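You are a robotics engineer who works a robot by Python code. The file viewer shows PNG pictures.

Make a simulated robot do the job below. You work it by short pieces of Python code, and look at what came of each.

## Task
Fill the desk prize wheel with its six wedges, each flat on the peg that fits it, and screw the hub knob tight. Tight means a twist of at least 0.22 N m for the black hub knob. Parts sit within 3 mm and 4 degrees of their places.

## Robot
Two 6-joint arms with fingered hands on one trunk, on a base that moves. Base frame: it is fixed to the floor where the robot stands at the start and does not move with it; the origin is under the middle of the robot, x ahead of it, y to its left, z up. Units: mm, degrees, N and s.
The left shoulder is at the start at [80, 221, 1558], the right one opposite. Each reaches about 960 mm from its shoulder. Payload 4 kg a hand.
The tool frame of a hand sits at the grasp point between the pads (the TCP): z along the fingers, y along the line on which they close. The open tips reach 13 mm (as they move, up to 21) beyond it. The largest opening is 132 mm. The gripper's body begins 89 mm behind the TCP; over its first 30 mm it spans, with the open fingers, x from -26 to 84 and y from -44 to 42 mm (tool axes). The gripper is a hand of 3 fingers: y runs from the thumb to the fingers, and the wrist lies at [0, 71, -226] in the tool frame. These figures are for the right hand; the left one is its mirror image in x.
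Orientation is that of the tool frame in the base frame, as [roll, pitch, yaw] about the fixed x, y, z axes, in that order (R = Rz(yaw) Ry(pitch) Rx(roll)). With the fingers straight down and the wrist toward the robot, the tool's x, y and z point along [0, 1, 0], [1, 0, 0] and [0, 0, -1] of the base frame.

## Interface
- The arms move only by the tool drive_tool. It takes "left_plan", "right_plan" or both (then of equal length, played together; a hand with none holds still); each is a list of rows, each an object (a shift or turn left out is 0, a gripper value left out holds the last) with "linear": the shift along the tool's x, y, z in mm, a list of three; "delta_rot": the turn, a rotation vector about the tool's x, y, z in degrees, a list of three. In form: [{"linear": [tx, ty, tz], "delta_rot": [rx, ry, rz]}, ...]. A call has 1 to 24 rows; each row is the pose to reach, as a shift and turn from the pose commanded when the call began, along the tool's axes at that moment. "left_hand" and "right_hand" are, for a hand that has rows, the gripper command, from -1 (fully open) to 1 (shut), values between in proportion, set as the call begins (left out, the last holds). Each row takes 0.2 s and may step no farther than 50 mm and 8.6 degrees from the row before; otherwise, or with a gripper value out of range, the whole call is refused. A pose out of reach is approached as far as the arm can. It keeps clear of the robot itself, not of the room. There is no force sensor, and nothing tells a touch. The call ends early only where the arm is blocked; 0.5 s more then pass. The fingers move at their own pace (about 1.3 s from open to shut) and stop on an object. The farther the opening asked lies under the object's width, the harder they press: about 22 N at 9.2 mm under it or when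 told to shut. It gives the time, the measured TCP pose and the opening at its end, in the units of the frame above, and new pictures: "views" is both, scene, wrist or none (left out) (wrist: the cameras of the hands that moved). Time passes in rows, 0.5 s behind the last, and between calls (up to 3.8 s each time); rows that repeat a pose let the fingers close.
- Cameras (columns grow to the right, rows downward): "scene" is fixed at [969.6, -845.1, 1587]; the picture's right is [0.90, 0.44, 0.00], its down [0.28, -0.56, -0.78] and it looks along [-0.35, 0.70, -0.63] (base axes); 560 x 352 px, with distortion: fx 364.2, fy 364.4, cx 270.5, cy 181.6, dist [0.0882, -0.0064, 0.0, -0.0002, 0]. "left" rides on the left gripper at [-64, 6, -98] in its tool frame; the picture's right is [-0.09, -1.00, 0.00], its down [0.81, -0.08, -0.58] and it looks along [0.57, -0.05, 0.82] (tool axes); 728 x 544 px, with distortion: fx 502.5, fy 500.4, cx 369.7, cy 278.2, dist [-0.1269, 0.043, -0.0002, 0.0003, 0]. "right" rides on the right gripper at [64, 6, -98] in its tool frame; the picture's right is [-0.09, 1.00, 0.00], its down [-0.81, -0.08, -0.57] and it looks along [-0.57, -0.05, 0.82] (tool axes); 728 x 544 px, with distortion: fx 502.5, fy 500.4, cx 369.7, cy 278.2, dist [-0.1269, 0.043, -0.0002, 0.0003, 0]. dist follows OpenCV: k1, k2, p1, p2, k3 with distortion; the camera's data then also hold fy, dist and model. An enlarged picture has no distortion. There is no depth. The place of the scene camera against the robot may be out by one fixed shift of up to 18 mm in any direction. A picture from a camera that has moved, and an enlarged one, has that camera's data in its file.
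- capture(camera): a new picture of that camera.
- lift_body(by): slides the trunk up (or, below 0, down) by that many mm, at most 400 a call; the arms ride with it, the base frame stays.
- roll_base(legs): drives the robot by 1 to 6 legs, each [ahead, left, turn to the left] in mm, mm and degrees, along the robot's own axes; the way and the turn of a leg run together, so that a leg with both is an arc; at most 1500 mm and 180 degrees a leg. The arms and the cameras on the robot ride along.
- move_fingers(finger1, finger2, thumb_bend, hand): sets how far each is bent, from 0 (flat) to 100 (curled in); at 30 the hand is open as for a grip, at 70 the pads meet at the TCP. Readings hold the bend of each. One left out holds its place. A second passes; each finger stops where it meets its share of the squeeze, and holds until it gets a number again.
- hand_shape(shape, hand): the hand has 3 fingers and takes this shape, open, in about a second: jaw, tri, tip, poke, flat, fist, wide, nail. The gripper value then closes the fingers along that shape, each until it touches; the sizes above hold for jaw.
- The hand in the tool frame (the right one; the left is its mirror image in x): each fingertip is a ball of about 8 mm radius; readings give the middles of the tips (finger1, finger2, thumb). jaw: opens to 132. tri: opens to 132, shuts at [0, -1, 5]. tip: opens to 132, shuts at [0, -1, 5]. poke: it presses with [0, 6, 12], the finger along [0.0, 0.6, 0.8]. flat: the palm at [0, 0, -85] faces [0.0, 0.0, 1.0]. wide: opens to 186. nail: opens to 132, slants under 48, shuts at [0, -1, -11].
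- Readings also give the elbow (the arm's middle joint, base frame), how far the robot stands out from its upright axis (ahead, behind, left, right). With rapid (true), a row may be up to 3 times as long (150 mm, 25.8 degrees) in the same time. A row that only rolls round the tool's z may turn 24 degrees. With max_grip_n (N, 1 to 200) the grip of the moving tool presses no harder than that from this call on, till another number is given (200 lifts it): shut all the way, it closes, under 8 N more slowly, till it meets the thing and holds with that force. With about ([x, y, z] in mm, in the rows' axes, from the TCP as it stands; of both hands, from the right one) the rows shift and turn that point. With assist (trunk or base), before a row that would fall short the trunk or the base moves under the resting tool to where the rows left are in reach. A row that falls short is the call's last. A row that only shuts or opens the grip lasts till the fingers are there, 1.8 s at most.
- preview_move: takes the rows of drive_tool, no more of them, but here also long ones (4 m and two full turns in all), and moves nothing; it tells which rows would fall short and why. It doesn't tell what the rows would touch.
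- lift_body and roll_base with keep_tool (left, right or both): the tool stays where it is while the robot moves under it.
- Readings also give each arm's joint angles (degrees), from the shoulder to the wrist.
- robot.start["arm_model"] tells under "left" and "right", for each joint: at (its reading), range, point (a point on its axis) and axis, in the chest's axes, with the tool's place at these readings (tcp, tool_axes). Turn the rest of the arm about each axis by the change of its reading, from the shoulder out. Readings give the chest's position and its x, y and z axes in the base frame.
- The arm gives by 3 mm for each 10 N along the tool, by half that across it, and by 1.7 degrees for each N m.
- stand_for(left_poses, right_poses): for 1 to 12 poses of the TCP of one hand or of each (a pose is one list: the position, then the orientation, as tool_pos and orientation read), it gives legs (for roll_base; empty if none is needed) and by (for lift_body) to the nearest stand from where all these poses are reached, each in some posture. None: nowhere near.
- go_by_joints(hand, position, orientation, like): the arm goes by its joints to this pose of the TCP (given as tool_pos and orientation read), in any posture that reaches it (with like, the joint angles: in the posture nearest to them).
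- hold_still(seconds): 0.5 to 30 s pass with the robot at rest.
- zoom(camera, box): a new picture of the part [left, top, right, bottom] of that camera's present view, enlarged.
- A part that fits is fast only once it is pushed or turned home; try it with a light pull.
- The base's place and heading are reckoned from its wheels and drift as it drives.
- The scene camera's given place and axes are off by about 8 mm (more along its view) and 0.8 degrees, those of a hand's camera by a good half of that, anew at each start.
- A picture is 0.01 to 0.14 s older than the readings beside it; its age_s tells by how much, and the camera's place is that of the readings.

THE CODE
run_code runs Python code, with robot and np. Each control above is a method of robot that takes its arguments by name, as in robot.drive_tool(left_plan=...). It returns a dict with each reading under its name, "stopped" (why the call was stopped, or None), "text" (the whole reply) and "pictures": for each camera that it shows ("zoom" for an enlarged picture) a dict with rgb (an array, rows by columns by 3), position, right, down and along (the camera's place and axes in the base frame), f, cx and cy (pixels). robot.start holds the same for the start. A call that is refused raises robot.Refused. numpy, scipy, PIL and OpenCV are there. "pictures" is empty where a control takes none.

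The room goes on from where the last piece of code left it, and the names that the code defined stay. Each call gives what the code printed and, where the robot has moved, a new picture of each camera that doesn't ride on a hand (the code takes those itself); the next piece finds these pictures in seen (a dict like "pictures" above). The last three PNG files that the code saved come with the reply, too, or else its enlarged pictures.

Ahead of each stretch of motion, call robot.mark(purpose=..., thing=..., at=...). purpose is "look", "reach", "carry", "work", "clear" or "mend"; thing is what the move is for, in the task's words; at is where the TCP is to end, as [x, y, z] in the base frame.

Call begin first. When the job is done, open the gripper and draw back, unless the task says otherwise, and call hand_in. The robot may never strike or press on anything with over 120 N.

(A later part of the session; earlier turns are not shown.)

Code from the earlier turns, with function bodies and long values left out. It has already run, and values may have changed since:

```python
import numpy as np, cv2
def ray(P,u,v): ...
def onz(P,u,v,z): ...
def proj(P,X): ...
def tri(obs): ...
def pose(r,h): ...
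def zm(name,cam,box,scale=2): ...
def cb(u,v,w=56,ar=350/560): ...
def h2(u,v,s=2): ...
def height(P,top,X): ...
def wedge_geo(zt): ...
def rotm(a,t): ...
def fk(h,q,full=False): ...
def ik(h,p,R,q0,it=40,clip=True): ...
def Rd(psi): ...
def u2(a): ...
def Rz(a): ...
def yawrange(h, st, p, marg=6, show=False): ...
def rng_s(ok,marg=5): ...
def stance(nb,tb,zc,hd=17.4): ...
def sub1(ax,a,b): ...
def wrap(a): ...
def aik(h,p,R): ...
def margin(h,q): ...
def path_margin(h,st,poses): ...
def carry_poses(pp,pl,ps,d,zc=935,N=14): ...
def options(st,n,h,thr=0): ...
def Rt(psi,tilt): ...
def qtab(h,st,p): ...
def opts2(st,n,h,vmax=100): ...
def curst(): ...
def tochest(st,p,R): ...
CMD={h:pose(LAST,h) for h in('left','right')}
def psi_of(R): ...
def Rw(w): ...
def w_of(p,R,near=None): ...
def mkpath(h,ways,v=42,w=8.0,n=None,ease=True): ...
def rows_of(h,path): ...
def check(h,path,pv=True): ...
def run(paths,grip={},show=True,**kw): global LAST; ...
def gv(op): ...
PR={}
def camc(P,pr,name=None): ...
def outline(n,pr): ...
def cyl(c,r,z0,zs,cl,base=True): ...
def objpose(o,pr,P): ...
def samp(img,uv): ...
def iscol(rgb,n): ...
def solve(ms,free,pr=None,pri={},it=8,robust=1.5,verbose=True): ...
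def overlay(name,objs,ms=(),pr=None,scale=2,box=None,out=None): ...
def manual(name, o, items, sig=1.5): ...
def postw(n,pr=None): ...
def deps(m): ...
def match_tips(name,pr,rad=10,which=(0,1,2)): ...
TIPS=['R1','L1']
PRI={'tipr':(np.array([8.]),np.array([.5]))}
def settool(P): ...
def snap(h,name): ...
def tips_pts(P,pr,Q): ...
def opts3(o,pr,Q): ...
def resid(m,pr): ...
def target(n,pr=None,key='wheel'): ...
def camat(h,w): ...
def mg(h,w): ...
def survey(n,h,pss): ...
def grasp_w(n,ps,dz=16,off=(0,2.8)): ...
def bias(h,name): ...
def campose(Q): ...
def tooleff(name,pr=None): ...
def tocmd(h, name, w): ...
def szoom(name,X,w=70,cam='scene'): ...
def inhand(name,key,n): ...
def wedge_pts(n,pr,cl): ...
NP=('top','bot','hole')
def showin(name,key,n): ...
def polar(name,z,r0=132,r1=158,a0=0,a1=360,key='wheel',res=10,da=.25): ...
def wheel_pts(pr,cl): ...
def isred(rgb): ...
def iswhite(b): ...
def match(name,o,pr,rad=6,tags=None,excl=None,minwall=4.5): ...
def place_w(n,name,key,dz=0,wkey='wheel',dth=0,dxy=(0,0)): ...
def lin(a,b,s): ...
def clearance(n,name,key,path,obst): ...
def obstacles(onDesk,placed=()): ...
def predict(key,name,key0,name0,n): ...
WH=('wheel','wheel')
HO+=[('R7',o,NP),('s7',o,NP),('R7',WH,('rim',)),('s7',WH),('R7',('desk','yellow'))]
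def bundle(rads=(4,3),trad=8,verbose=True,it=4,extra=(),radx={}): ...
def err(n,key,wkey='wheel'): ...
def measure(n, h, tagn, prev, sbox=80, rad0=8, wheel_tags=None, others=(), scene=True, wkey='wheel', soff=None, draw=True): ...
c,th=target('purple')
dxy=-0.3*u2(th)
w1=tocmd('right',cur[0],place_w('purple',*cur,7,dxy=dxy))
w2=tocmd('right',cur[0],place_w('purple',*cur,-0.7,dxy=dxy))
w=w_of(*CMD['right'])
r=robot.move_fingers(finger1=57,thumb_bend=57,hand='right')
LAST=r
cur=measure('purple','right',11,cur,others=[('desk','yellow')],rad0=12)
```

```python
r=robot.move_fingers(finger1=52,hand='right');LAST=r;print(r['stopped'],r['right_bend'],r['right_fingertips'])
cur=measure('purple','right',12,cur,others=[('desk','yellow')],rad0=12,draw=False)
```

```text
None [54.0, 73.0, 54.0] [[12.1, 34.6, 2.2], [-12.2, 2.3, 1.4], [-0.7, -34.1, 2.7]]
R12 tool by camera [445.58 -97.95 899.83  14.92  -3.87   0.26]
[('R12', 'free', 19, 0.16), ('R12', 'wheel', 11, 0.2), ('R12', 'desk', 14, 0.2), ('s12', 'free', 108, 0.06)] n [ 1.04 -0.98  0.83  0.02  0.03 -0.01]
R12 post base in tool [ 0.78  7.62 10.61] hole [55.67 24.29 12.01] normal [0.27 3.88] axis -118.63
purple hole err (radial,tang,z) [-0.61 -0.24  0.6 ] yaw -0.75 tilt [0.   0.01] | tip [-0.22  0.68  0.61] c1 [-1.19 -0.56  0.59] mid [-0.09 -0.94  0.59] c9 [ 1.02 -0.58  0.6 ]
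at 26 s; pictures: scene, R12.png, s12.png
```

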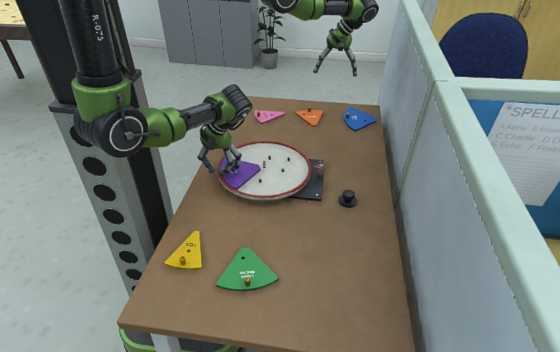

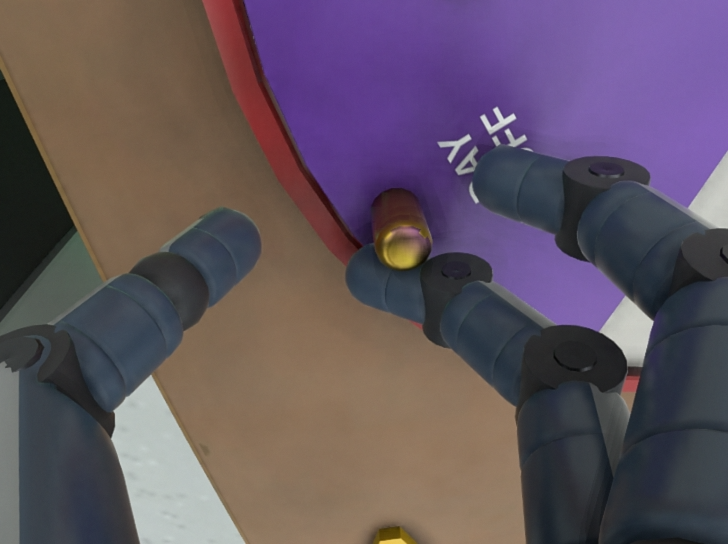

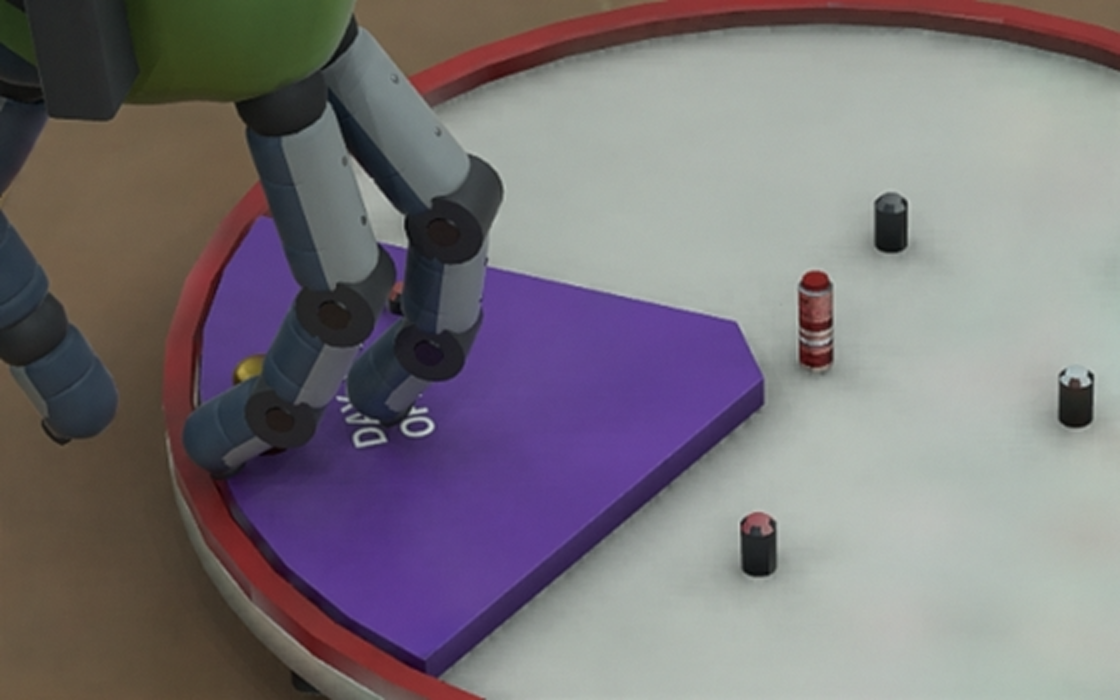

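```python
w=w_of(*CMD['right']);w1=w.copy();w1[:3]-=CMD['right'][1][:,0]*3.5
run({'right':[w1]})
survey('yellow','right',[-170,-160,-150,-140,-130,-120,-110,-100])
survey('green','right',[160,170,-180,-170,-160,-150,-140,-130])
survey('orange','left',[-180,-170,-160,-150,-140,-130,-120])
survey('pink','left',[-50,-40,-30,-20,-10,0,10])
survey('blue','left',[-110,-100,-90,-80,-70,-60,-50])
```

```text
right cmd [449.11 -99.93 896.61  15.26  -3.95   0.52] meas [ 446.2  -101.2   897.3    14.99   -3.9     0.2 ] open 58.9 q [-58.8, -13.0, 0.0, 95.2, 31.8, -99.4, 62.0] chest 1584.9 t 27.1
-170 hole px [396. 318.] pick 23.9 [ 82. -42. 107.  45. -60.  85.] place psi -46 44.2 [-42.  18.  60.  41. -71.  94.] hover 40.6
-160 hole px [374. 321.] pick 23.8 [ 83. -40. 106.  43. -69.  77.] place psi -36 38.5 [-41.  20.  57.  41. -77.  85.] hover 34.8
-150 hole px [352. 320.] pick 23.8 [ 83. -39. 106.  41. -76.  71.] place psi -26 33.2 [-41.  23.  53.  40. -82.  77.] hover 29.3
-140 hole px [330. 316.] pick 25.0 [ 82. -37. 105.  39. -82.  65.] place psi -16 28.4 [-41.  25.  48.  39. -87.  68.] hover 24.2
-130 hole px [309. 310.] pick 27.0 [ 80. -36. 104.  37. -87.  60.] place psi -6 24.4 [-42.  28.  43.  36. -91.  60.] hover 19.7
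-120 hole px [289. 300.] pick 23.0 [ 78. -34. 104.  34. -92.  55.] place psi 4 21.2 [-43.  31.  38.  33. -94.  51.] hover 15.9
-110 hole px [271. 288.] pick 18.8 [ 75. -33. 103.  31. -96.  49.] place psi 14 19.1 [-43.  35.  32.  28. -96.  43.] hover 12.8
-100 hole px [254. 273.] pick 15.0 [  71.  -31.  103.   28. -100.   44.] place psi 24 18.4 [-44.  38.  25.  24. -97.  34.] hover 10.5
160 hole px [590. 312.] pick 20.3 [  20.  -24.   98.  -18.  -38. -152.] place psi -38 46.7 [-55.  15.  64.  40. -68.  99.] hover 43.2
170 hole px [559. 340.] pick -1.2 [  24.  -24.   98.   -4.  -35. -173.] place psi -28 40.8 [-54.  17.  61.  41. -74.  90.] hover 37.2
-180 hole px [526. 362.] pick 7.8 [ 27. -24.  98.  10. -36. 164.] place psi -18 35.1 [-54.  19.  57.  41. -80.  82.] hover 31.4
-170 hole px [491. 380.] pick 28.0 [ 31. -23.  98.  23. -39. 144.] place psi -8 29.9 [-54.  22.  54.  40. -85.  73.] hover 26.0
-160 hole px [454. 393.] pick 43.6 [ 34. -22.  98.  32. -46. 128.] place psi 2 25.3 [-55.  25.  49.  37. -90.  65.] hover 21.1
-150 hole px [417. 401.] pick 44.7 [ 36. -21.  97.  37. -53. 115.] place psi 12 21.4 [-55.  27.  45.  34. -94.  57.] hover 16.8
-140 hole px [379. 404.] pick 46.2 [ 38. -20.  96.  40. -60. 104.] place psi 22 18.3 [-56.  30.  40.  31. -97.  48.] hover 13.1
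-130 hole px [340. 403.] pick 47.4 [ 39. -18.  95.  41. -68.  96.] place psi 32 16.1 [-57.  33.  35.  26. -99.  40.] hover 10.1
-180 hole px [315. 330.] pick 50.1 [ 50.   9.  67.  41. -65.  98.] place psi -140 25.9 [-59. -40. 112. -42. -71. -84.] hover 24.5
-170 hole px [296. 322.] pick 56.4 [ 49.   7.  69.  39. -59. 107.] place psi -130 27.7 [-60. -38. 111. -41. -78. -77.] hover 26.3
-160 hole px [279. 313.] pick 54.0 [ 48.   6.  71.  36. -52. 118.] place psi -120 29.4 [-59. -37. 110. -39. -85. -71.] hover 27.5
-150 hole px [263. 300.] pick 41.5 [ 47.   4.  73.  30. -47. 130.] place psi -110 24.3 [-57. -35. 110. -37. -91. -65.] hover 21.5
-140 hole px [250. 286.] pick 26.8 [ 45.   3.  74.  22. -42. 145.] place psi -100 19.0 [-55. -33. 109. -35. -96. -59.] hover 16.1
-130 hole px [239. 269.] pick 9.7 [ 43.   3.  75.  11. -38. 162.] place psi -90 14.3 [ -53.  -32.  108.  -32. -101.  -54.] hover 11.3
-120 hole px [231. 251.] pick -6.9 [  41.    3.   75.   -1.  -37. -179.] place psi -80 10.1 [ -50.  -30.  108.  -29. -105.  -48.] hover 6.9
-50 hole px [341. 380.] pick 46.4 [ 45. -20.  96. -41. -65. -98.] place psi 12 1.2 [ -44.    3.   80.   25. -114.   42.] hover -2.5
-40 hole px [312. 376.] pick 42.9 [ 44. -18.  94. -41. -72. -90.] place psi 22 5.0 [ -42.    1.   81.   30. -110.   50.] hover 1.4
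-30 hole px [284. 368.] pick 35.9 [ 44. -16.  93. -41. -79. -83.] place psi 32 9.4 [ -41.   -0.   83.   33. -106.   58.] hover 6.0
-20 hole px [257. 357.] pick 29.5 [ 44. -14.  92. -40. -86. -76.] place psi 42 14.4 [ -40.   -2.   85.   36. -101.   65.] hover 11.1
-10 hole px [232. 342.] pick 23.5 [ 44. -13.  90. -38. -92. -69.] place psi 52 19.9 [-39.  -4.  87.  38. -95.  73.] hover 16.7
0 hole px [209. 323.] pick 18.0 [ 45. -11.  89. -35. -97. -62.] place psi 62 25.9 [-39.  -5.  89.  40. -89.  80.] hover 22.7
10 hole px [189. 301.] pick 13.2 [  47.   -9.   87.  -32. -102.  -54.] place psi 72 32.2 [-39.  -7.  90.  40. -83.  88.] hover 29.1
-110 hole px [436. 407.] pick 37.8 [  26.   24.   44.  -30.  -36. -134.] place psi 38 5.2 [ -23.   10.   71.   28. -110.   46.] hover 1.3
-100 hole px [400. 414.] pick 39.5 [  24.   26.   42.  -37.  -40. -119.] place psi 48 9.2 [ -22.    8.   73.   32. -106.   54.] hover 5.5
-90 hole px [364. 417.] pick 35.4 [  23.   29.   37.  -43.  -46. -106.] place psi 58 13.8 [ -21.    7.   75.   35. -101.   62.] hover 10.3
-80 hole px [328. 415.] pick 29.4 [ 23.  32.  31. -46. -51. -94.] place psi 68 18.9 [-20.   5.  77.  37. -96.  70.] hover 15.5
-70 hole px [293. 409.] pick 18.6 [ 22.  38.  21. -48. -54. -82.] place psi 78 24.5 [-20.   3.  80.  39. -91.  78.] hover 21.2
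-60 hole px [258. 398.] pick None None place psi 88 30.5 [-20.   1.  82.  40. -84.  85.] hover 27.3
-50 hole px [224. 383.] pick None None place psi 98 36.9 [-20.  -1.  84.  40. -78.  93.] hover 33.7
at 27 s; pictures: scene
```

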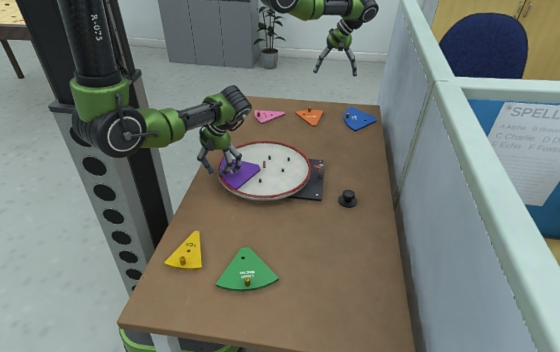

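```python
survey('orange','left',[-115,-110,-105,-100,-95])
w=w_of(*CMD['right']);up=w.copy();up[2]=925;up[4]=-4
g=grasp_w('green',-160,60)
mid=np.r_[w[0]+55,w[1]-60,948,-25,-2,0]
paR=mkpath('right',[up,mid,g],v=40,w=8.2);check('right',paR[:24],True);print(len(paR))
og=grasp_w('orange',-65,85);og[:2]+=[12,10]
paL=mkpath('left',[og],v=30,w=7);check('left',paL)
```

```text
-115 hole px [228. 241.] pick 2.6 [  41.    3.   75.   -7.  -38. -169.] place psi -75 8.2 [ -49.  -30.  107.  -28. -107.  -45.] hover 5.0
-110 hole px [227. 231.] pick 11.8 [  40.    3.   74.  -13.  -39. -160.] place psi -70 6.4 [ -47.  -29.  107.  -26. -109.  -42.] hover 3.1
-105 hole px [226. 221.] pick 20.5 [  39.    3.   74.  -18.  -40. -151.] place psi -65 4.8 [ -46.  -29.  107.  -24. -110.  -39.] hover 1.4
-100 hole px [226. 211.] pick 28.7 [  38.    3.   74.  -23.  -42. -143.] place psi -60 3.2 [ -44.  -28.  106.  -22. -112.  -35.] hover -0.2
-95 hole px [228. 201.] pick 36.2 [  37.    4.   73.  -27.  -45. -136.] place psi -55 1.8 [ -43.  -28.  106.  -20. -113.  -32.] hover -1.7
right 24 rows; margins [12, 11, 12, 15, 17, 19, 21, 23, 25, 27, 29, 31, 31, 31, 31, 32, 32, 33, 34, 35, 36, 37, 39, 38]
 q end [ 33.08 -24.13 106.31  28.34 -51.46 133.02]
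right hand would fall short: row 17, 18, 19, 20, 21, 22, 23, 24 (row 17: the arm would meet the robot's body; short by 8.0 mm and 3.0 degrees; another posture of the arm reaches the last pose; with assist the robot looks for a place from which the rows are in reach)
right fingertips at the last pose, as now bent (base frame): [[671.0, -423.0, 918.0], [698.0, -388.0, 918.0], [735.0, -387.0, 917.0]]
24
left 13 rows; margins [0, 2, 5, 7, 11, 14, 18, 22, 26, 31, 35, 40, 43]
 q end [  33.42    8.23   79.7   -37.46  -71.84 -109.39]
every row is in reach
left fingertips at the last pose, as now bent (base frame): [[556.0, 383.0, 939.0], [577.0, 393.0, 939.0], [503.0, 523.0, 940.0]]
at 27 s; pictures: scene
```

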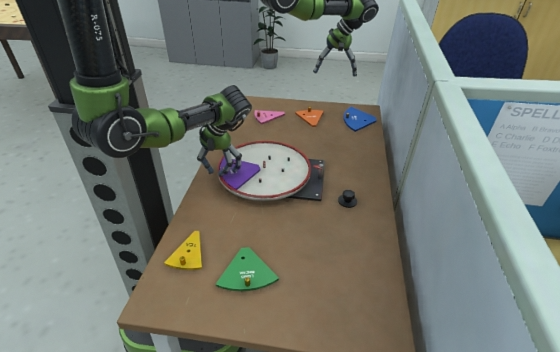

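```python
def pv(h,ways):
    ways=[np.r_[np.array(x,float),np.zeros(6-len(x))] for x in ways]
    t=robot.preview_move(**{h+'_plan':rows_of(h,ways)})['text'].split('\n')[0];return t
for ps in(-160,-150,-140,-130,-120,-110):
    print('green',ps,mg('right',grasp_w('green',ps))[1],mg('right',grasp_w('green',ps,45))[1],pv('right',[up,mid,[760,-300,935,-90],[790,-380,935,ps],grasp_w('green',ps,45),grasp_w('green',ps,16)])[:150])
for ps in(-140,-110,-80,-50,-20,0):
    print('yellow',ps,mg('right',grasp_w('yellow',ps))[1],pv('right',[up,mid,[760,-300,935,-60],[760,-420,915,ps],grasp_w('yellow',ps,45),grasp_w('yellow',ps,16)])[:260])
```

```text
green -160 [ 33. -22.  97.  31. -45. 128.] [ 33. -24. 103.  29. -49. 132.] every row is in reach
green -150 [ 35. -21.  97.  37. -52. 116.] [ 35. -22. 103.  35. -56. 119.] every row is in reach
green -140 [ 37. -20.  96.  40. -60. 105.] [ 37. -21. 102.  38. -63. 108.] every row is in reach
green -130 [ 38. -18.  94.  41. -67.  96.] [ 38. -19. 100.  40. -71.  99.] every row is in reach
green -120 [ 39. -16.  93.  41. -74.  88.] [ 39. -18.  99.  41. -78.  91.] every row is in reach
green -110 [ 39. -15.  92.  41. -81.  81.] [ 39. -16.  98.  40. -85.  84.] every row is in reach
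yellow -140 [ 81. -37. 105.  39. -81.  66.] right hand would fall short: row 5, 6 (row 5: the arm would meet the robot's body; short by 136.0 mm and 0.0 degrees; another posture of the arm reaches the last pose; with assist the robot looks for a place from which the rows are in reach)
yellow -110 [ 74. -33. 103.  32. -96.  50.] right hand would fall short: row 5, 6 (row 5: the arm would meet the robot's body; short by 98.0 mm and 0.0 degrees; another posture of the arm reaches the last pose; with assist the robot looks for a place from which the rows are in reach)
yellow -80 [  64.  -30.  102.   22. -106.   33.] every row is in reach
yellow -50 [  53.  -28.  101.   10. -112.   15.] right hand would fall short: row 4, 5, 6 (row 4: joint 5 at its end (1 is at the shoulder); short by 30.0 mm and 3.0 degrees; no clear posture reaches the last pose from here; it does with the base 100.0 mm ahead and 0.0 to the left; it does with the tool turn
yellow -20 [  42.  -27.  100.   -3. -113.   -4.] right hand would fall short: row 4, 5, 6 (row 4: joint 5 at its end (1 is at the shoulder); short by 82.0 mm and 27.0 degrees; no clear posture reaches the last pose from here; it does with the base 100.0 mm ahead and 0.0 to the left; it does with the tool tur
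yellow 0 [  34.  -28.  101.  -11. -112.  -17.] right hand would fall short: row 4, 5, 6 (row 4: joint 5 at its end (1 is at the shoulder); short by 93.0 mm and 46.0 degrees; no clear posture reaches the last pose from here; it does with the base 100.0 mm ahead and 0.0 to the left; it does with the tool tur
at 27 s; pictures: scene
```

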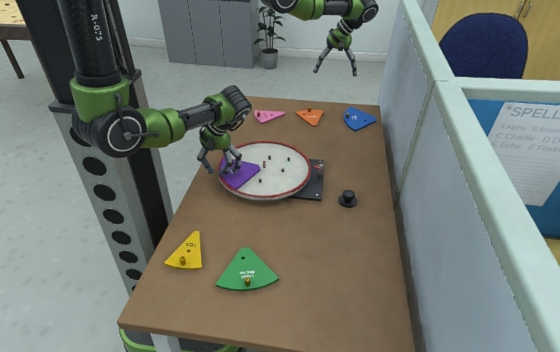

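```python
survey('yellow','right',[-95,-90,-85,-80])
for ps in(-95,-90,-85):
    print('yellow',ps,pv('right',[up,mid,[760,-300,935,-60],[760,-420,915,ps],grasp_w('yellow',ps,45),grasp_w('yellow',ps,16)])[:150])
g=grasp_w('green',-145,50)
paR=mkpath('right',[up,np.r_[w[0]+70,w[1]-45,945,-20,-2,0],[690,-290,935,-95,0,0],g],v=42,w=8.2);check('right',paR)
```

```text
-95 hole px [247. 265.] pick 13.2 [  70.  -31.  102.   27. -102.   41.] place psi 29 18.7 [-45.  41.  21.  21. -96.  29.] hover 9.6
-90 hole px [241. 256.] pick 11.6 [  68.  -30.  102.   25. -103.   39.] place psi 34 None None hover 9.0
-85 hole px [235. 246.] pick 10.1 [  66.  -30.  102.   23. -105.   36.] place psi 39 None None hover 8.5
-80 hole px [230. 236.] pick 8.7 [  65.  -29.  102.   22. -106.   33.] place psi 44 None None hover 8.2
yellow -95 every row is in reach
yellow -90 every row is in reach
yellow -85 every row is in reach
right 22 rows; margins [12, 11, 12, 13, 15, 16, 18, 18, 19, 20, 21, 23, 25, 28, 30, 34, 37, 41, 41, 42, 43, 43]
 q end [ 36.36 -21.92 103.11  36.49 -60.42 113.94]
every row is in reach
right fingertips at the last pose, as now bent (base frame): [[678.0, -430.0, 908.0], [695.0, -389.0, 908.0], [731.0, -378.0, 907.0]]
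at 27 s; pictures: scene
```

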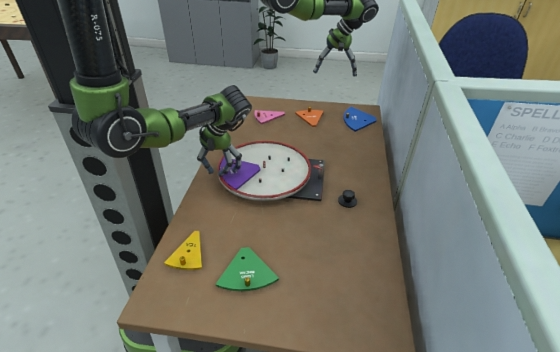

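```python
robot.mark(purpose='clear',thing='purple wedge',at=[float(x) for x in g[:3]])
run({'right':paR},grip={'right':gv(42)})
snap('right','R13')
robot.mark(purpose='reach',thing='orange wedge',at=[float(x) for x in grasp_w('orange',-110)[:3]])
run({'left':paL},grip={'left':gv(90)})
snap('left','L14')
c,th=target('purple');PR['p_purple']=np.r_[PR['f12'][:2],PR['f12'][5]]
szoom('s14',np.r_[PR['wheel'][:3]],100)
HO+=[('R13',('desk','green')),('L14',('desk','orange')),('s14',('placed','purple')),('s14',WH)];TIPS.append('L14')
ms=bundle((8,4,3),10)
overlay('s14',[WH,('placed','purple')],ms);overlay('L14',[('desk','orange'),('tips',)],ms);overlay('R13',[('desk','green')],ms)
print(PR['n_R13'],PR['n_L14'],PR['n_L1'])
```

```text
right cmd [ 704.86 -398.08  908.34 -145.      0.      0.  ] meas [ 702.  -398.   910.2 -145.     0.    -0.3] open 41.5 q [37.2, -22.6, 0.0, 103.8, 36.9, -61.0, 113.3] chest 1585.0 t 32.1
R13 tool by camera [ 702.08 -398.52  908.73 -145.05    0.02   -0.12]
left cmd [536.3  454.99 943.34 -65.     0.     0.  ] meas [536.2 456.6 943.1 -65.    0.2  -0.1] open 90.4 q [33.8, 8.0, 0.0, 79.9, -37.5, -71.5, -109.6] chest 1586.4 t 35.4
L14 tool by camera [536.17 455.12 942.55 -65.06   0.26  -0.16]
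med px [('orange', 170, 0.11), ('purple', 154, 0.1), ('pink', 167, 0.13), ('blue', 162, 0.12), ('yellow', 114, 0.09), ('green', 157, 0.1), ('wheelL', 86, 0.22), ('wheelR', 90, 0.13), ('Z6', 215, 0.13), ('R2', 97, 0.07), ('L1', 20, 0.03), ('L1', 33, 0.04), ('R3', 87, 0.09), ('R4', 48, 0.09), ('R7', 16, 0.05), ('s7', 138, 0.1), ('R7', 5, 0.36), ('s7', 81, 0.19), ('R7', 63, 0.1), ('R13', 105, 0.07), ('L14', 92, 0.07), ('s14', 140, 0.11), ('s14', 201, 0.12), ('R1', 31, 1.83), ('L1', 26, 0.89), ('R3', 24, 2.09), ('R4', 28, 1.2), ('L14', 13, 1.5)]
geo [139.91  19.46   0.7    7.4  127.08   6.29   4.85] +- [0.09 0.05 0.02 0.02 0.09 0.02 0.01]
wheel [546.57  -5.95 880.41 136.77] +- [0.28 0.32 0.44 0.05]
wg [  3.84   3.85 140.82 147.87   4.96   5.81] +- [0.02 0.04 0.1  0.12 0.07 0.07]
zd [858.12] +- [0.42]
c_scene [ 8.53 -0.98  8.41 -0.26  0.24  0.02] +- [0.54 0.42 0.68 0.01 0.03 0.02]
c_left [ 1.22 -2.44 -0.1   0.02  0.56  0.28] +- [0.35 0.43 0.38 0.16 0.12 0.08]
c_right [ 1.76  6.35 -2.26  0.31 -0.38 -0.28] +- [0.18 0.22 0.36 0.06 0.06 0.05]
h_orange [104.85  26.15] +- [0.09 0.05]
h_purple [ 86.14 -40.2 ] +- [0.07 0.04]
h_pink [73.91  3.92] +- [0.08 0.06]
h_blue [59.05 19.17] +- [0.06 0.07]
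h_yellow [88.05 -0.03] +- [0.08 0.06]
h_green [49.48 -7.01] +- [0.06 0.03]
d_orange [592.39 334.23 121.45] +- [0.38 0.37 0.05]
d_purple [ 836.55 -291.38    1.48] +- [0.29 0.28 0.04]
d_pink [ 452.18  401.34 -137.84] +- [0.42 0.43 0.07]
d_blue [ 798.11  507.16 -158.61] +- [0.47 0.44 0.05]
d_yellow [ 493.45 -294.42  -72.27] +- [0.31 0.3  0.05]
d_green [ 634.65 -291.9   -57.49] +- [0.28 0.27 0.04]
tipr [8.13] +- [0.12]
f7 [ 548.08  -10.74  912.35    0.31   -1.29 -136.29] +- [0.28 0.32 0.44 0.04 0.05 0.05]
p_purple [ 546.85   -5.81 -136.39] +- [0.29 0.33 0.05]
[ 0.59 -0.16 -0.05 -0.05  0.06  0.07] [ 0.1   0.11 -0.24 -0.    0.05 -0.06] [-0.21  0.05  0.12 -0.   -0.03  0.01]
at 35 s; pictures: scene, ov_s14.png, ov_L14.png, ov_R13.png
```

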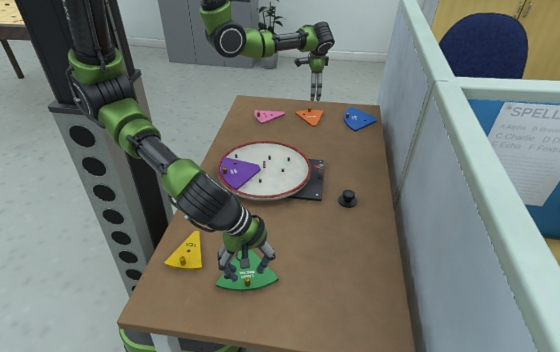

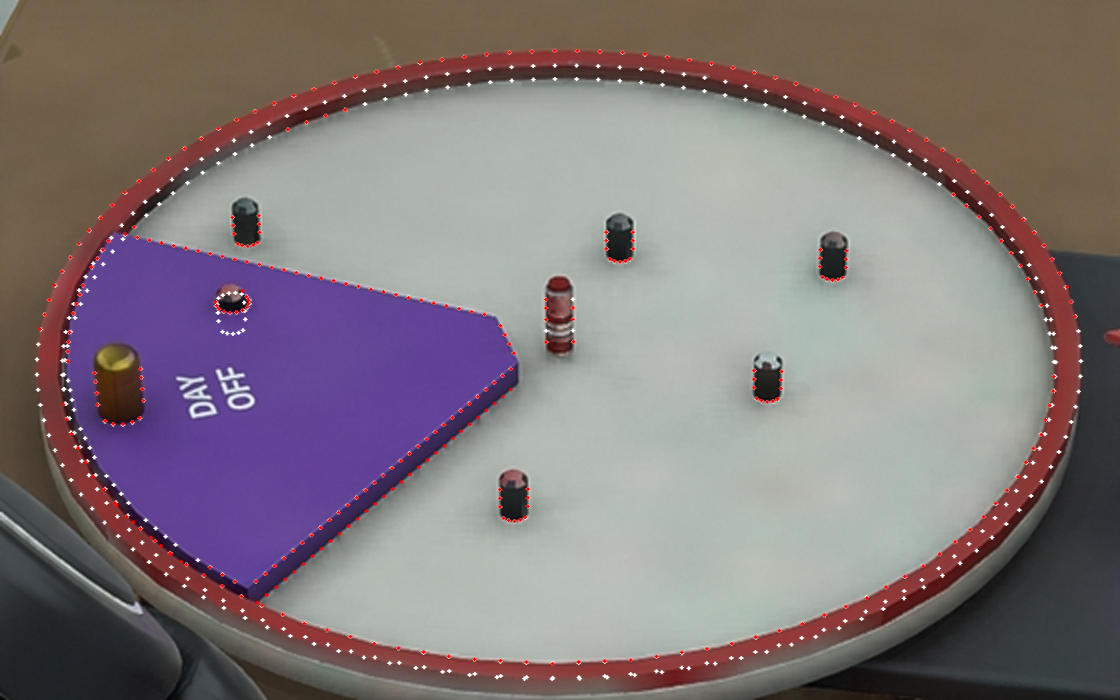

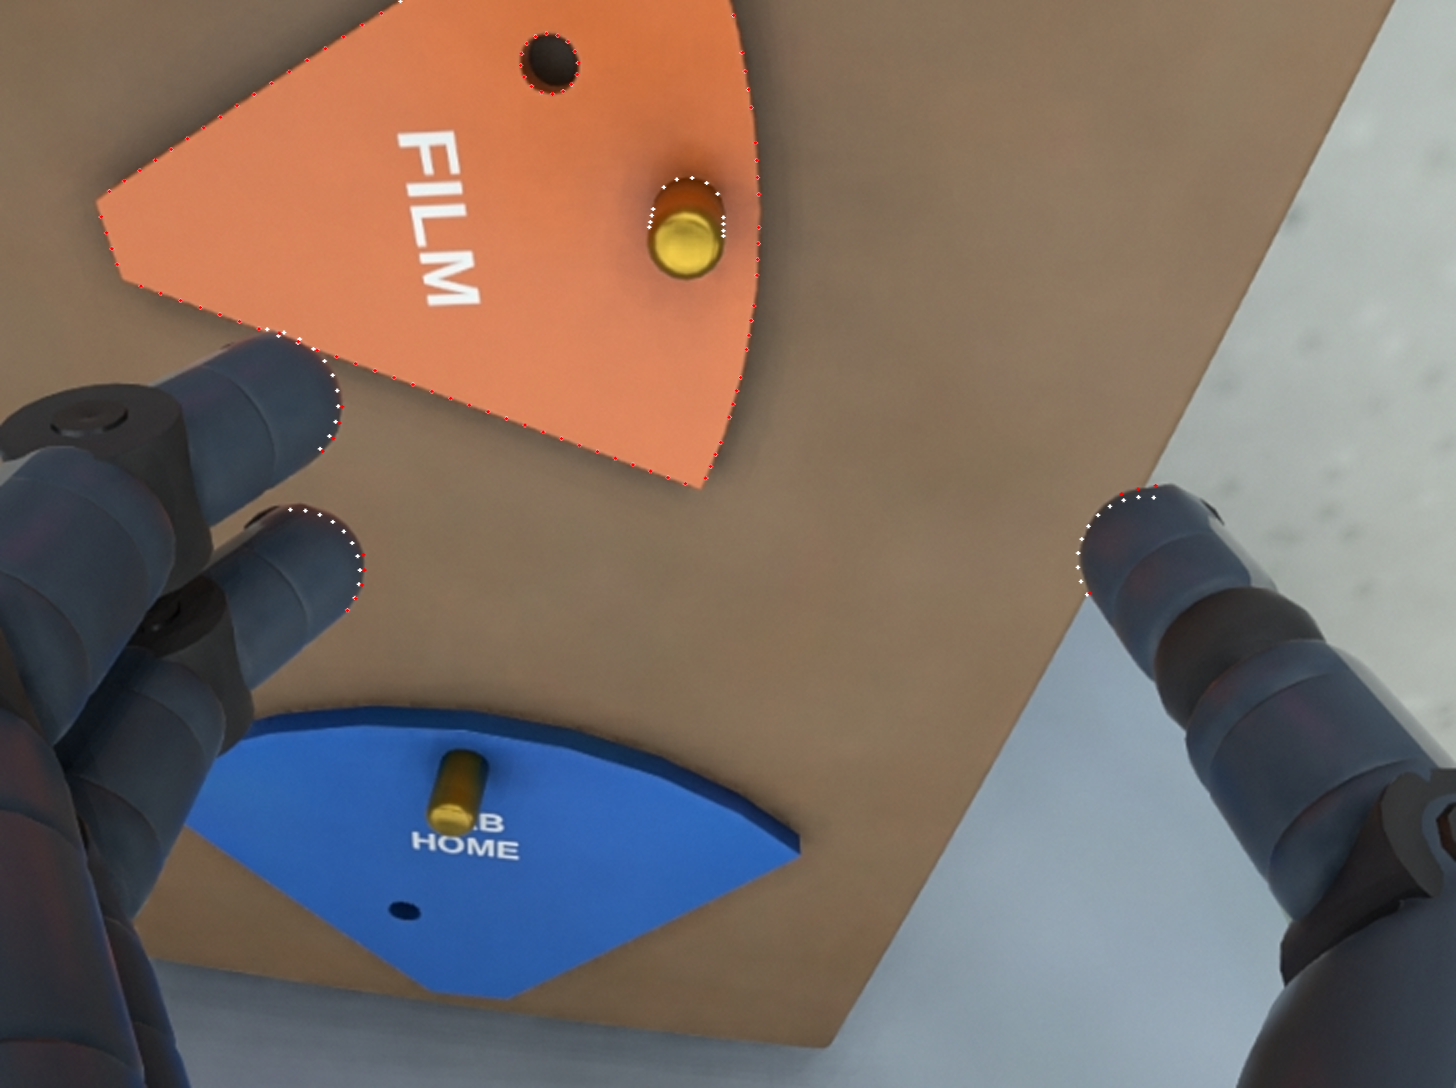

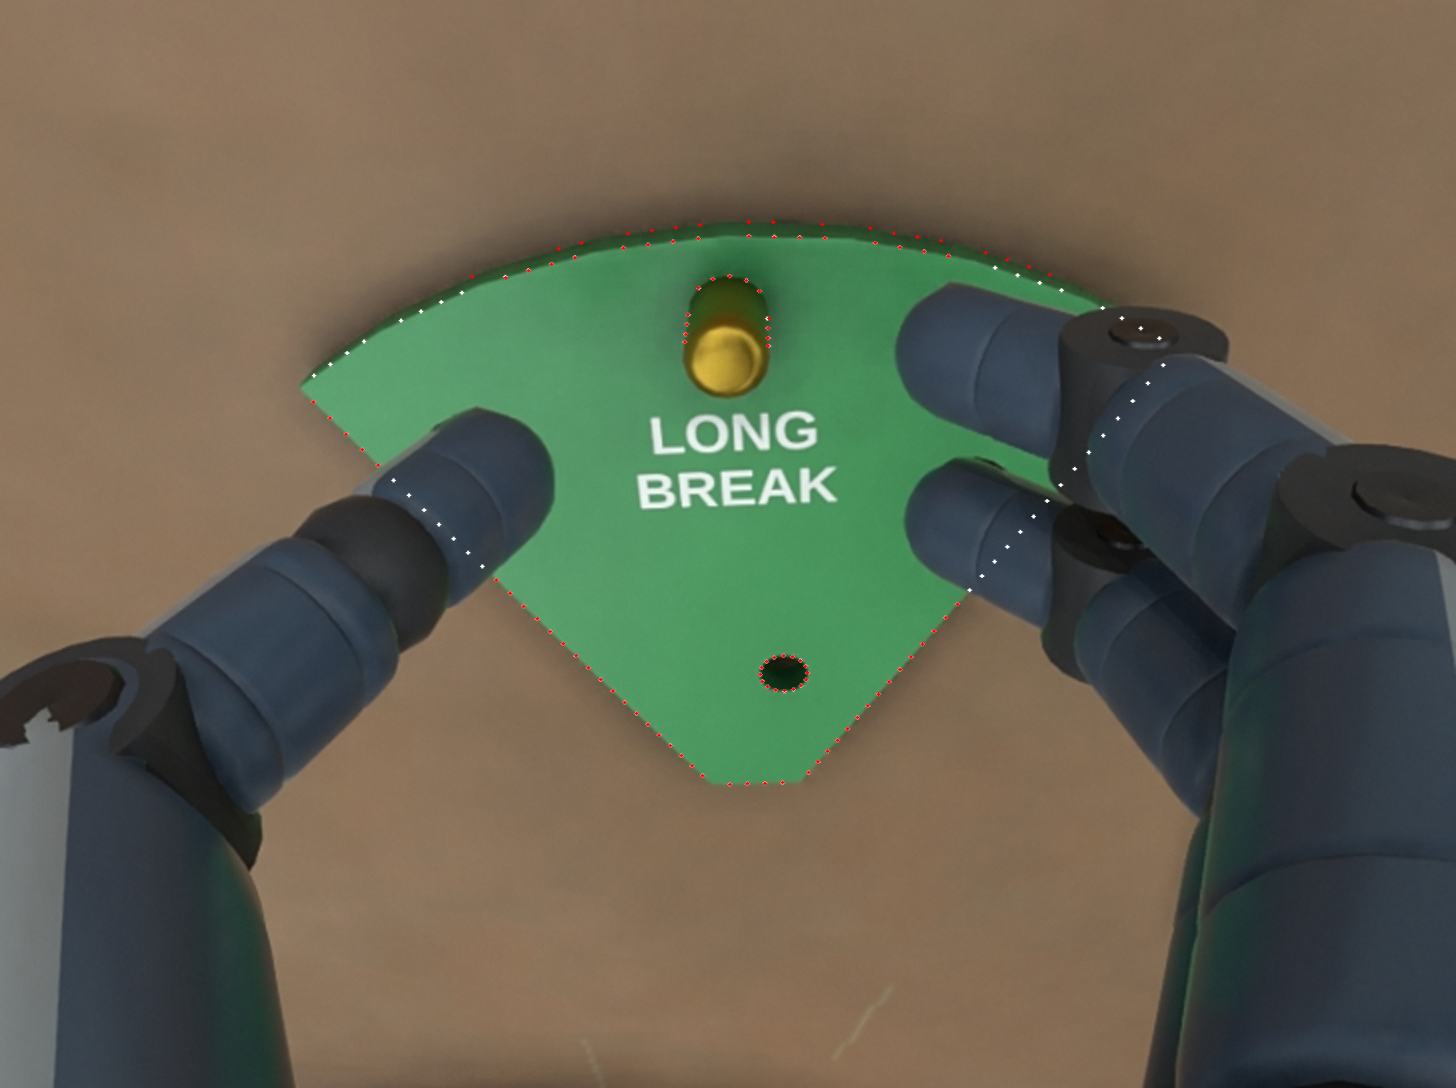

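```python
HO+=[('L14',('desk','blue'))];ms=bundle((5,3),10,verbose=False);print(PR['c_left'])
w2=tocmd('left','L14',grasp_w('orange',-110,15.5));w1=w2.copy();w1[2]+=24;w1[3]+=4
pa=mkpath('left',[w1,w2],v=16,w=7);check('left',pa,False)
run({'left':pa},grip={'left':gv(40)})
def precheck(h,n,name):
    snap(h,name);o=('desk',n)
    for rad in(10,4,3):
        ms=[match(name,o,PR,rad)]
        if rad==10:ms[0]['sig']*=3
        solve(ms,['n_'+name],pri=PRI,verbose=False)
    p,R=tooleff(name);print(len(ms[0]['uv']),'post base in tool',R.T@(postw(n)-p),'n',PR['n_'+name],LAST[h+'_fingertips'])
    overlay(name,[o,('tips',)],ms)
precheck('left','orange','L15')
```

```text
[ 0.83 -2.27 -0.12  0.12  0.71  0.28]
left 9 rows; margins [45, 49, 46, 39, 32, 23, 16, 12, 11]
 q end [  39.79    3.55   73.26  -12.62  -38.44 -160.44]
left cmd [ 527.17  444.95  873.97 -110.03   -0.26    0.17] meas [ 524.9  443.5  873.6 -109.9   -0.3    0.1] open 39.4 q [40.2, 3.0, 0.0, 74.1, -12.1, -38.7, -161.1] chest 1586.4 t 38.4
L15 tool by camera [ 525.76  444.87  872.69 -109.86   -0.23    0.1 ]
78 post base in tool [ 0.52  0.37 15.22] n [-1.52  0.55 -0.34 -0.02 -0.09 -0.04] [[-11.7, 28.3, 5.0], [12.0, 27.8, 5.2], [-0.1, -28.9, 4.5]]
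at 38 s; pictures: scene, L15.png, ov_L15.png
```

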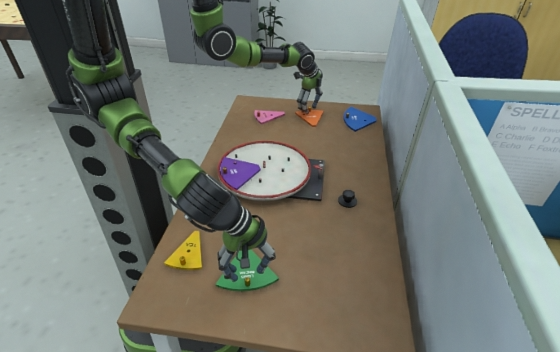

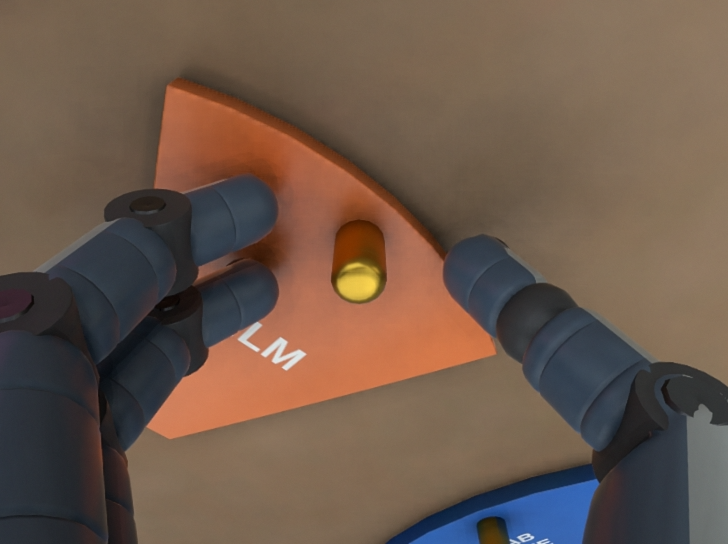

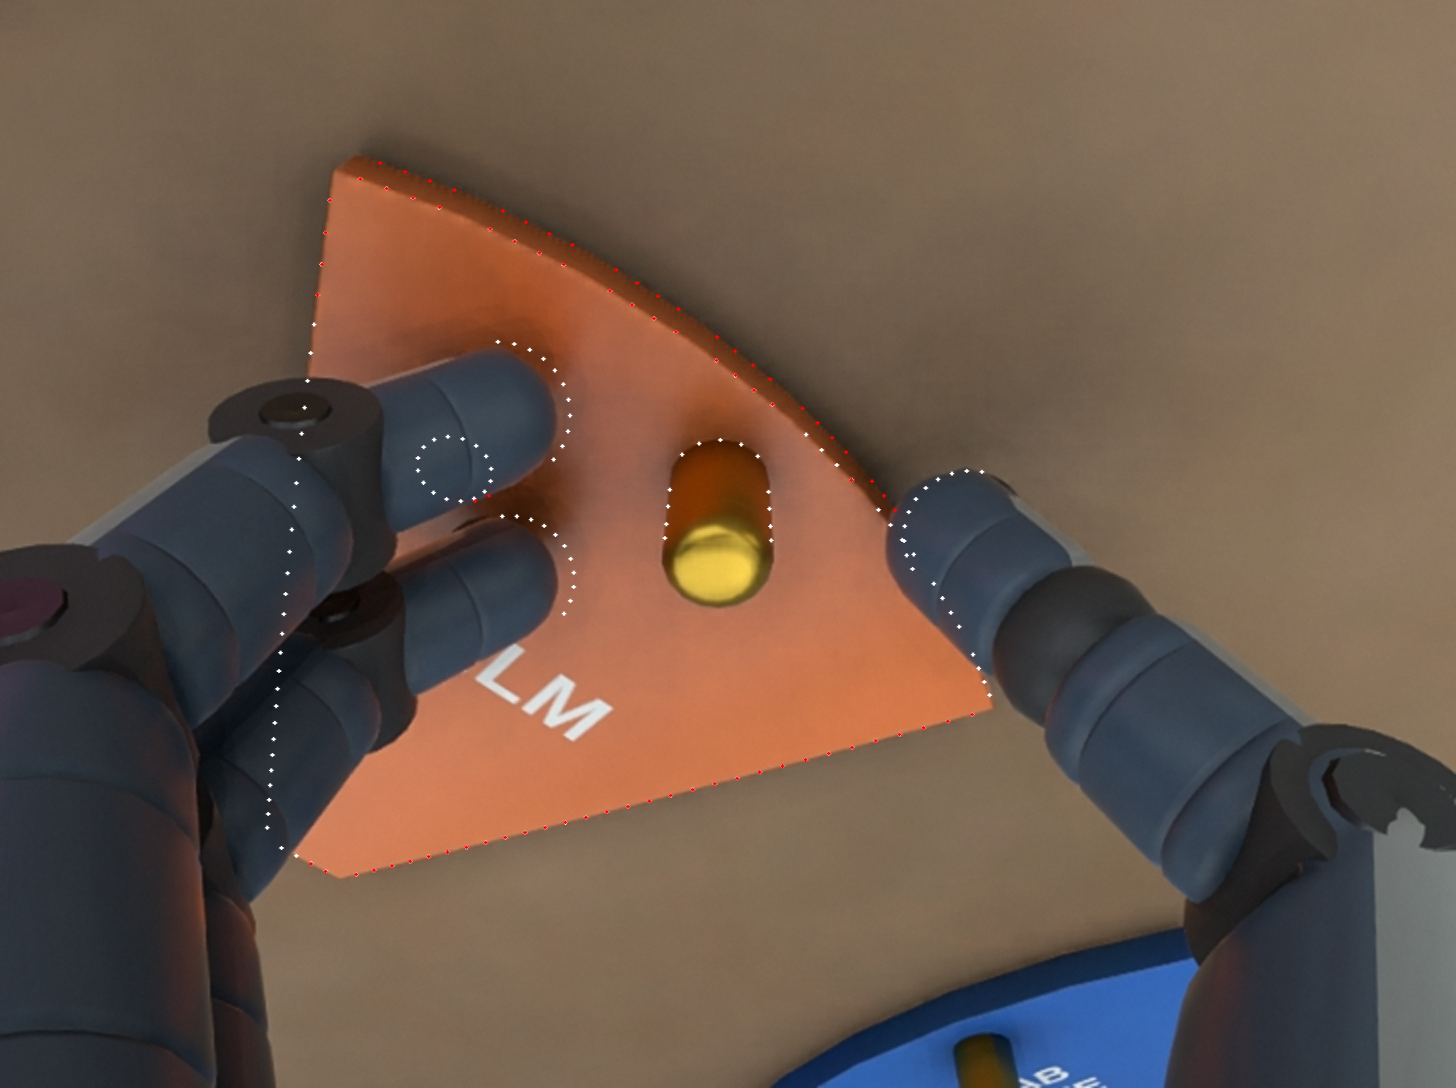

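```python
w=w_of(*CMD['left'],near=-110)
run({'left':[w]},grip={'left':1},max_grip_n=12);print(LAST['left_fingertips'],LAST['left_bend'])
def heldfit(n,h,tagn,prev=None,others=(),rad0=20,scene=True,sw=70):
    name=('R' if h=='right' else 'L')+str(tagn);key='f'+str(tagn);sn='s'+str(tagn);snap(h,name)
    if prev is None:
        d=PR['d_'+n];PR[key]=np.r_[d[:2],PR['zd'],0,0,d[2]];p,R=tooleff(name)
        PR[key][:2]+=(p+R@[0,4,0]-postw(n))[:2]
    else: predict(key,name,prev[1],prev[0],n)
    o=('free',n,key);L=[(name,o,NP)]+[(name,x,None) for x in others]
    if scene: szoom(sn,PR[key][:3]+np.r_[75*u2(PR[key][5]),0],sw);L.append((sn,o,NP))
    for rad in(rad0,8,4,3):
        ms=[match(a,b,PR,rad if a==name else min(rad,12),c) for a,b,c in L]
        for m in ms:m['sig']*=max(rad/4,1)
        solve(ms,[key,'n_'+name],pri=PRI,verbose=False)
    print([(m['name'],m['o'][0],len(m['uv']),round(float(np.median(np.abs(resid(m,PR)))*m['sig']),2) if len(m['uv']) else None) for m in ms],'n',PR['n_'+name],PR[key])
    showin(name,key,n);overlay(name,[o],ms);return name,key
cur=heldfit('orange','left',16,others=[('desk','blue')])
```

```text
left cmd [ 527.17  444.95  873.97 -110.03   -0.26    0.17] meas [ 525.   443.2  873.7 -109.9   -0.3    0.1] open 2.1 q [40.2, 3.0, 0.0, 74.3, -12.1, -38.7, -161.1] chest 1586.4 t 40.4
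[[-12.8, 5.0, 3.4], [12.1, 10.8, 5.2], [-0.3, -7.8, 3.0]] [71.0, 69.0, 69.0]
L16 tool by camera [ 525.85  444.52  872.89 -109.86   -0.26    0.11]
[('L16', 'free', 69, 0.06), ('L16', 'desk', 37, 0.12), ('s16', 'free', 123, 0.09)] n [-1.07  0.44 -0.4  -0.01 -0.23  0.01] [593.16 331.82 858.03  -0.9   -0.42 122.68]
L16 post base in tool [ 0.41  4.21 14.56] hole [ 2.26 38.49 15.41] normal [-0.07  1.41] axis -142.68
at 40 s; pictures: scene, L16.png, s16.png, ov_L16.png
```

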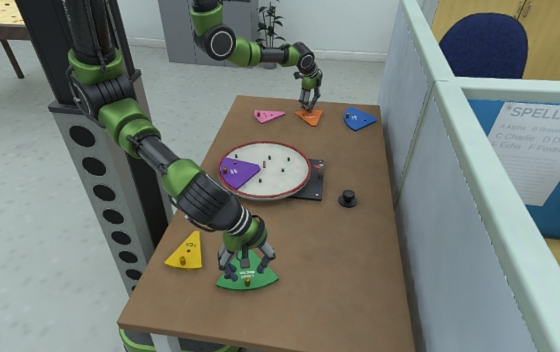

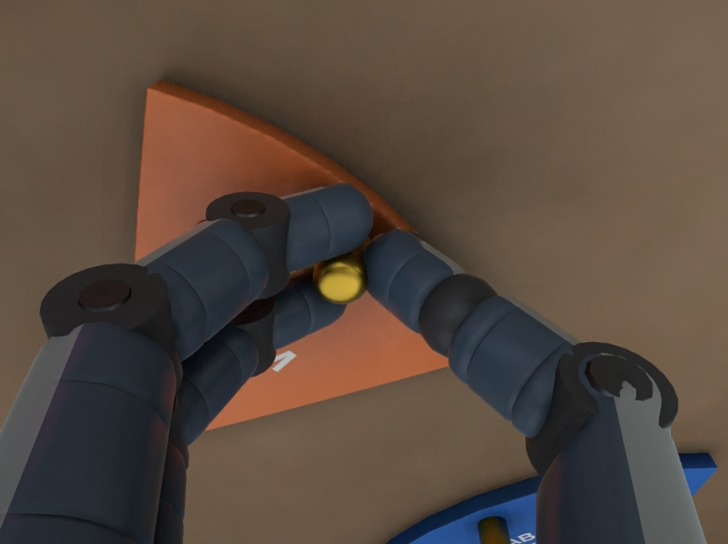

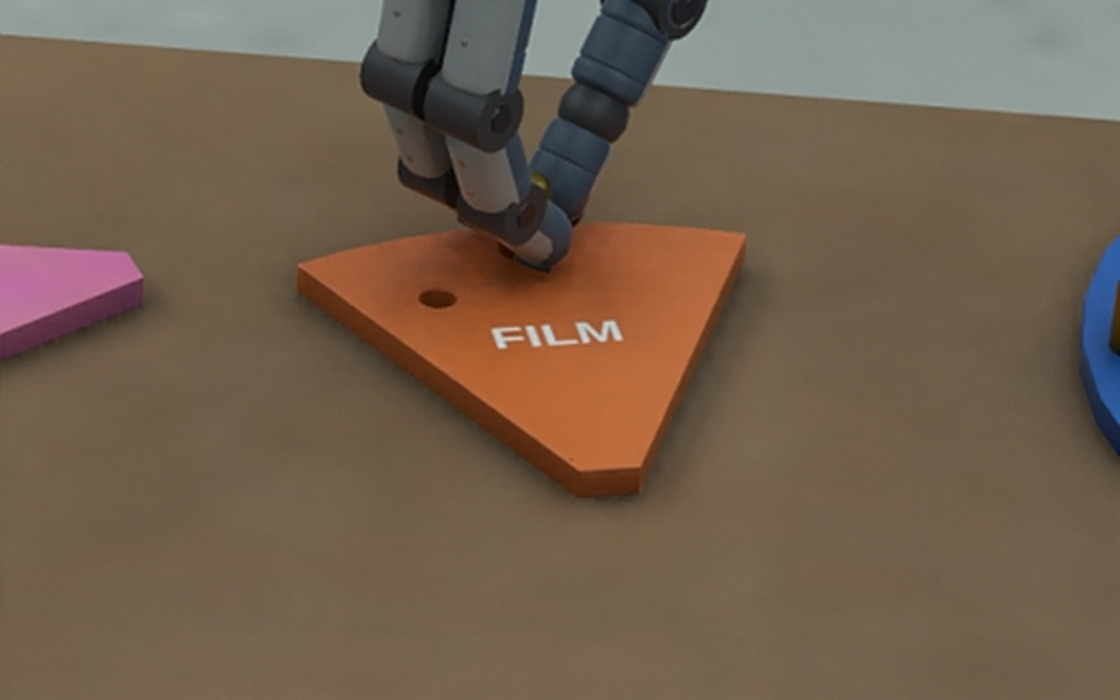

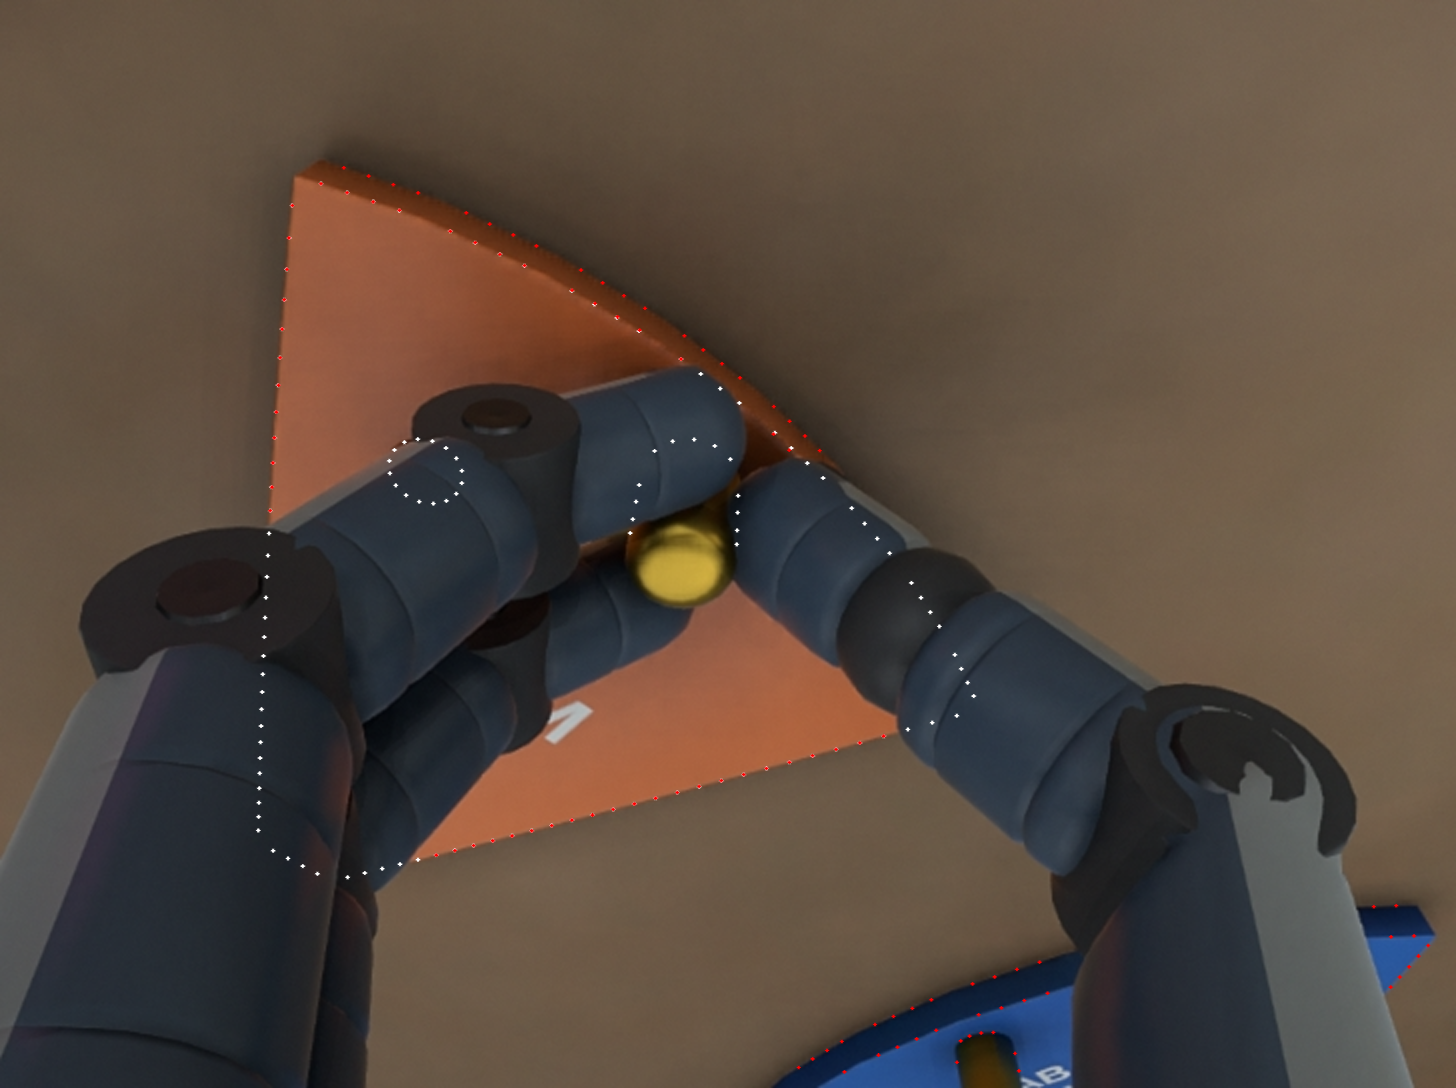

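```python
c,th=target('orange');pl=c+np.r_[PR['geo'][4]*u2(th),15]
robot.mark(purpose='carry',thing='orange wedge',at=[float(x) for x in pl])
w=w_of(*CMD['left'],near=-110);w[2]+=28
run({'left':mkpath('left',[w],v=10)});print(LAST['left_fingertips'],LAST['left_bend'])
cur=heldfit('orange','left',17,cur,others=[('desk','blue')])
```

```text
left cmd [ 527.17  444.95  901.97 -110.03   -0.26    0.17] meas [ 524.6  444.9  903.4 -109.9   -0.3    0.1] open 0.4 q [40.2, 1.7, 0.0, 80.7, -11.0, -43.7, -162.7] chest 1586.4 t 41.9
[[-12.3, 3.5, 3.2], [12.0, 11.0, 5.6], [-0.2, -7.1, 3.1]] [72.0, 68.0, 72.0]
L17 tool by camera [ 525.97  443.71  901.52 -109.93   -0.18    0.04]
[('L17', 'free', 70, 0.08), ('L17', 'desk', 67, 0.11), ('s17', 'free', 84, 0.09)] n [ 0.16  0.02 -0.71 -0.03 -0.12 -0.1 ] [593.43 335.9  867.03  -1.22  -9.23 123.93]
L17 post base in tool [-0.95  4.36 14.78] hole [ 1.35 38.35 19.1 ] normal [6.79 6.73] axis -143.99
at 42 s; pictures: scene, L17.png, s17.png, ov_L17.png
```

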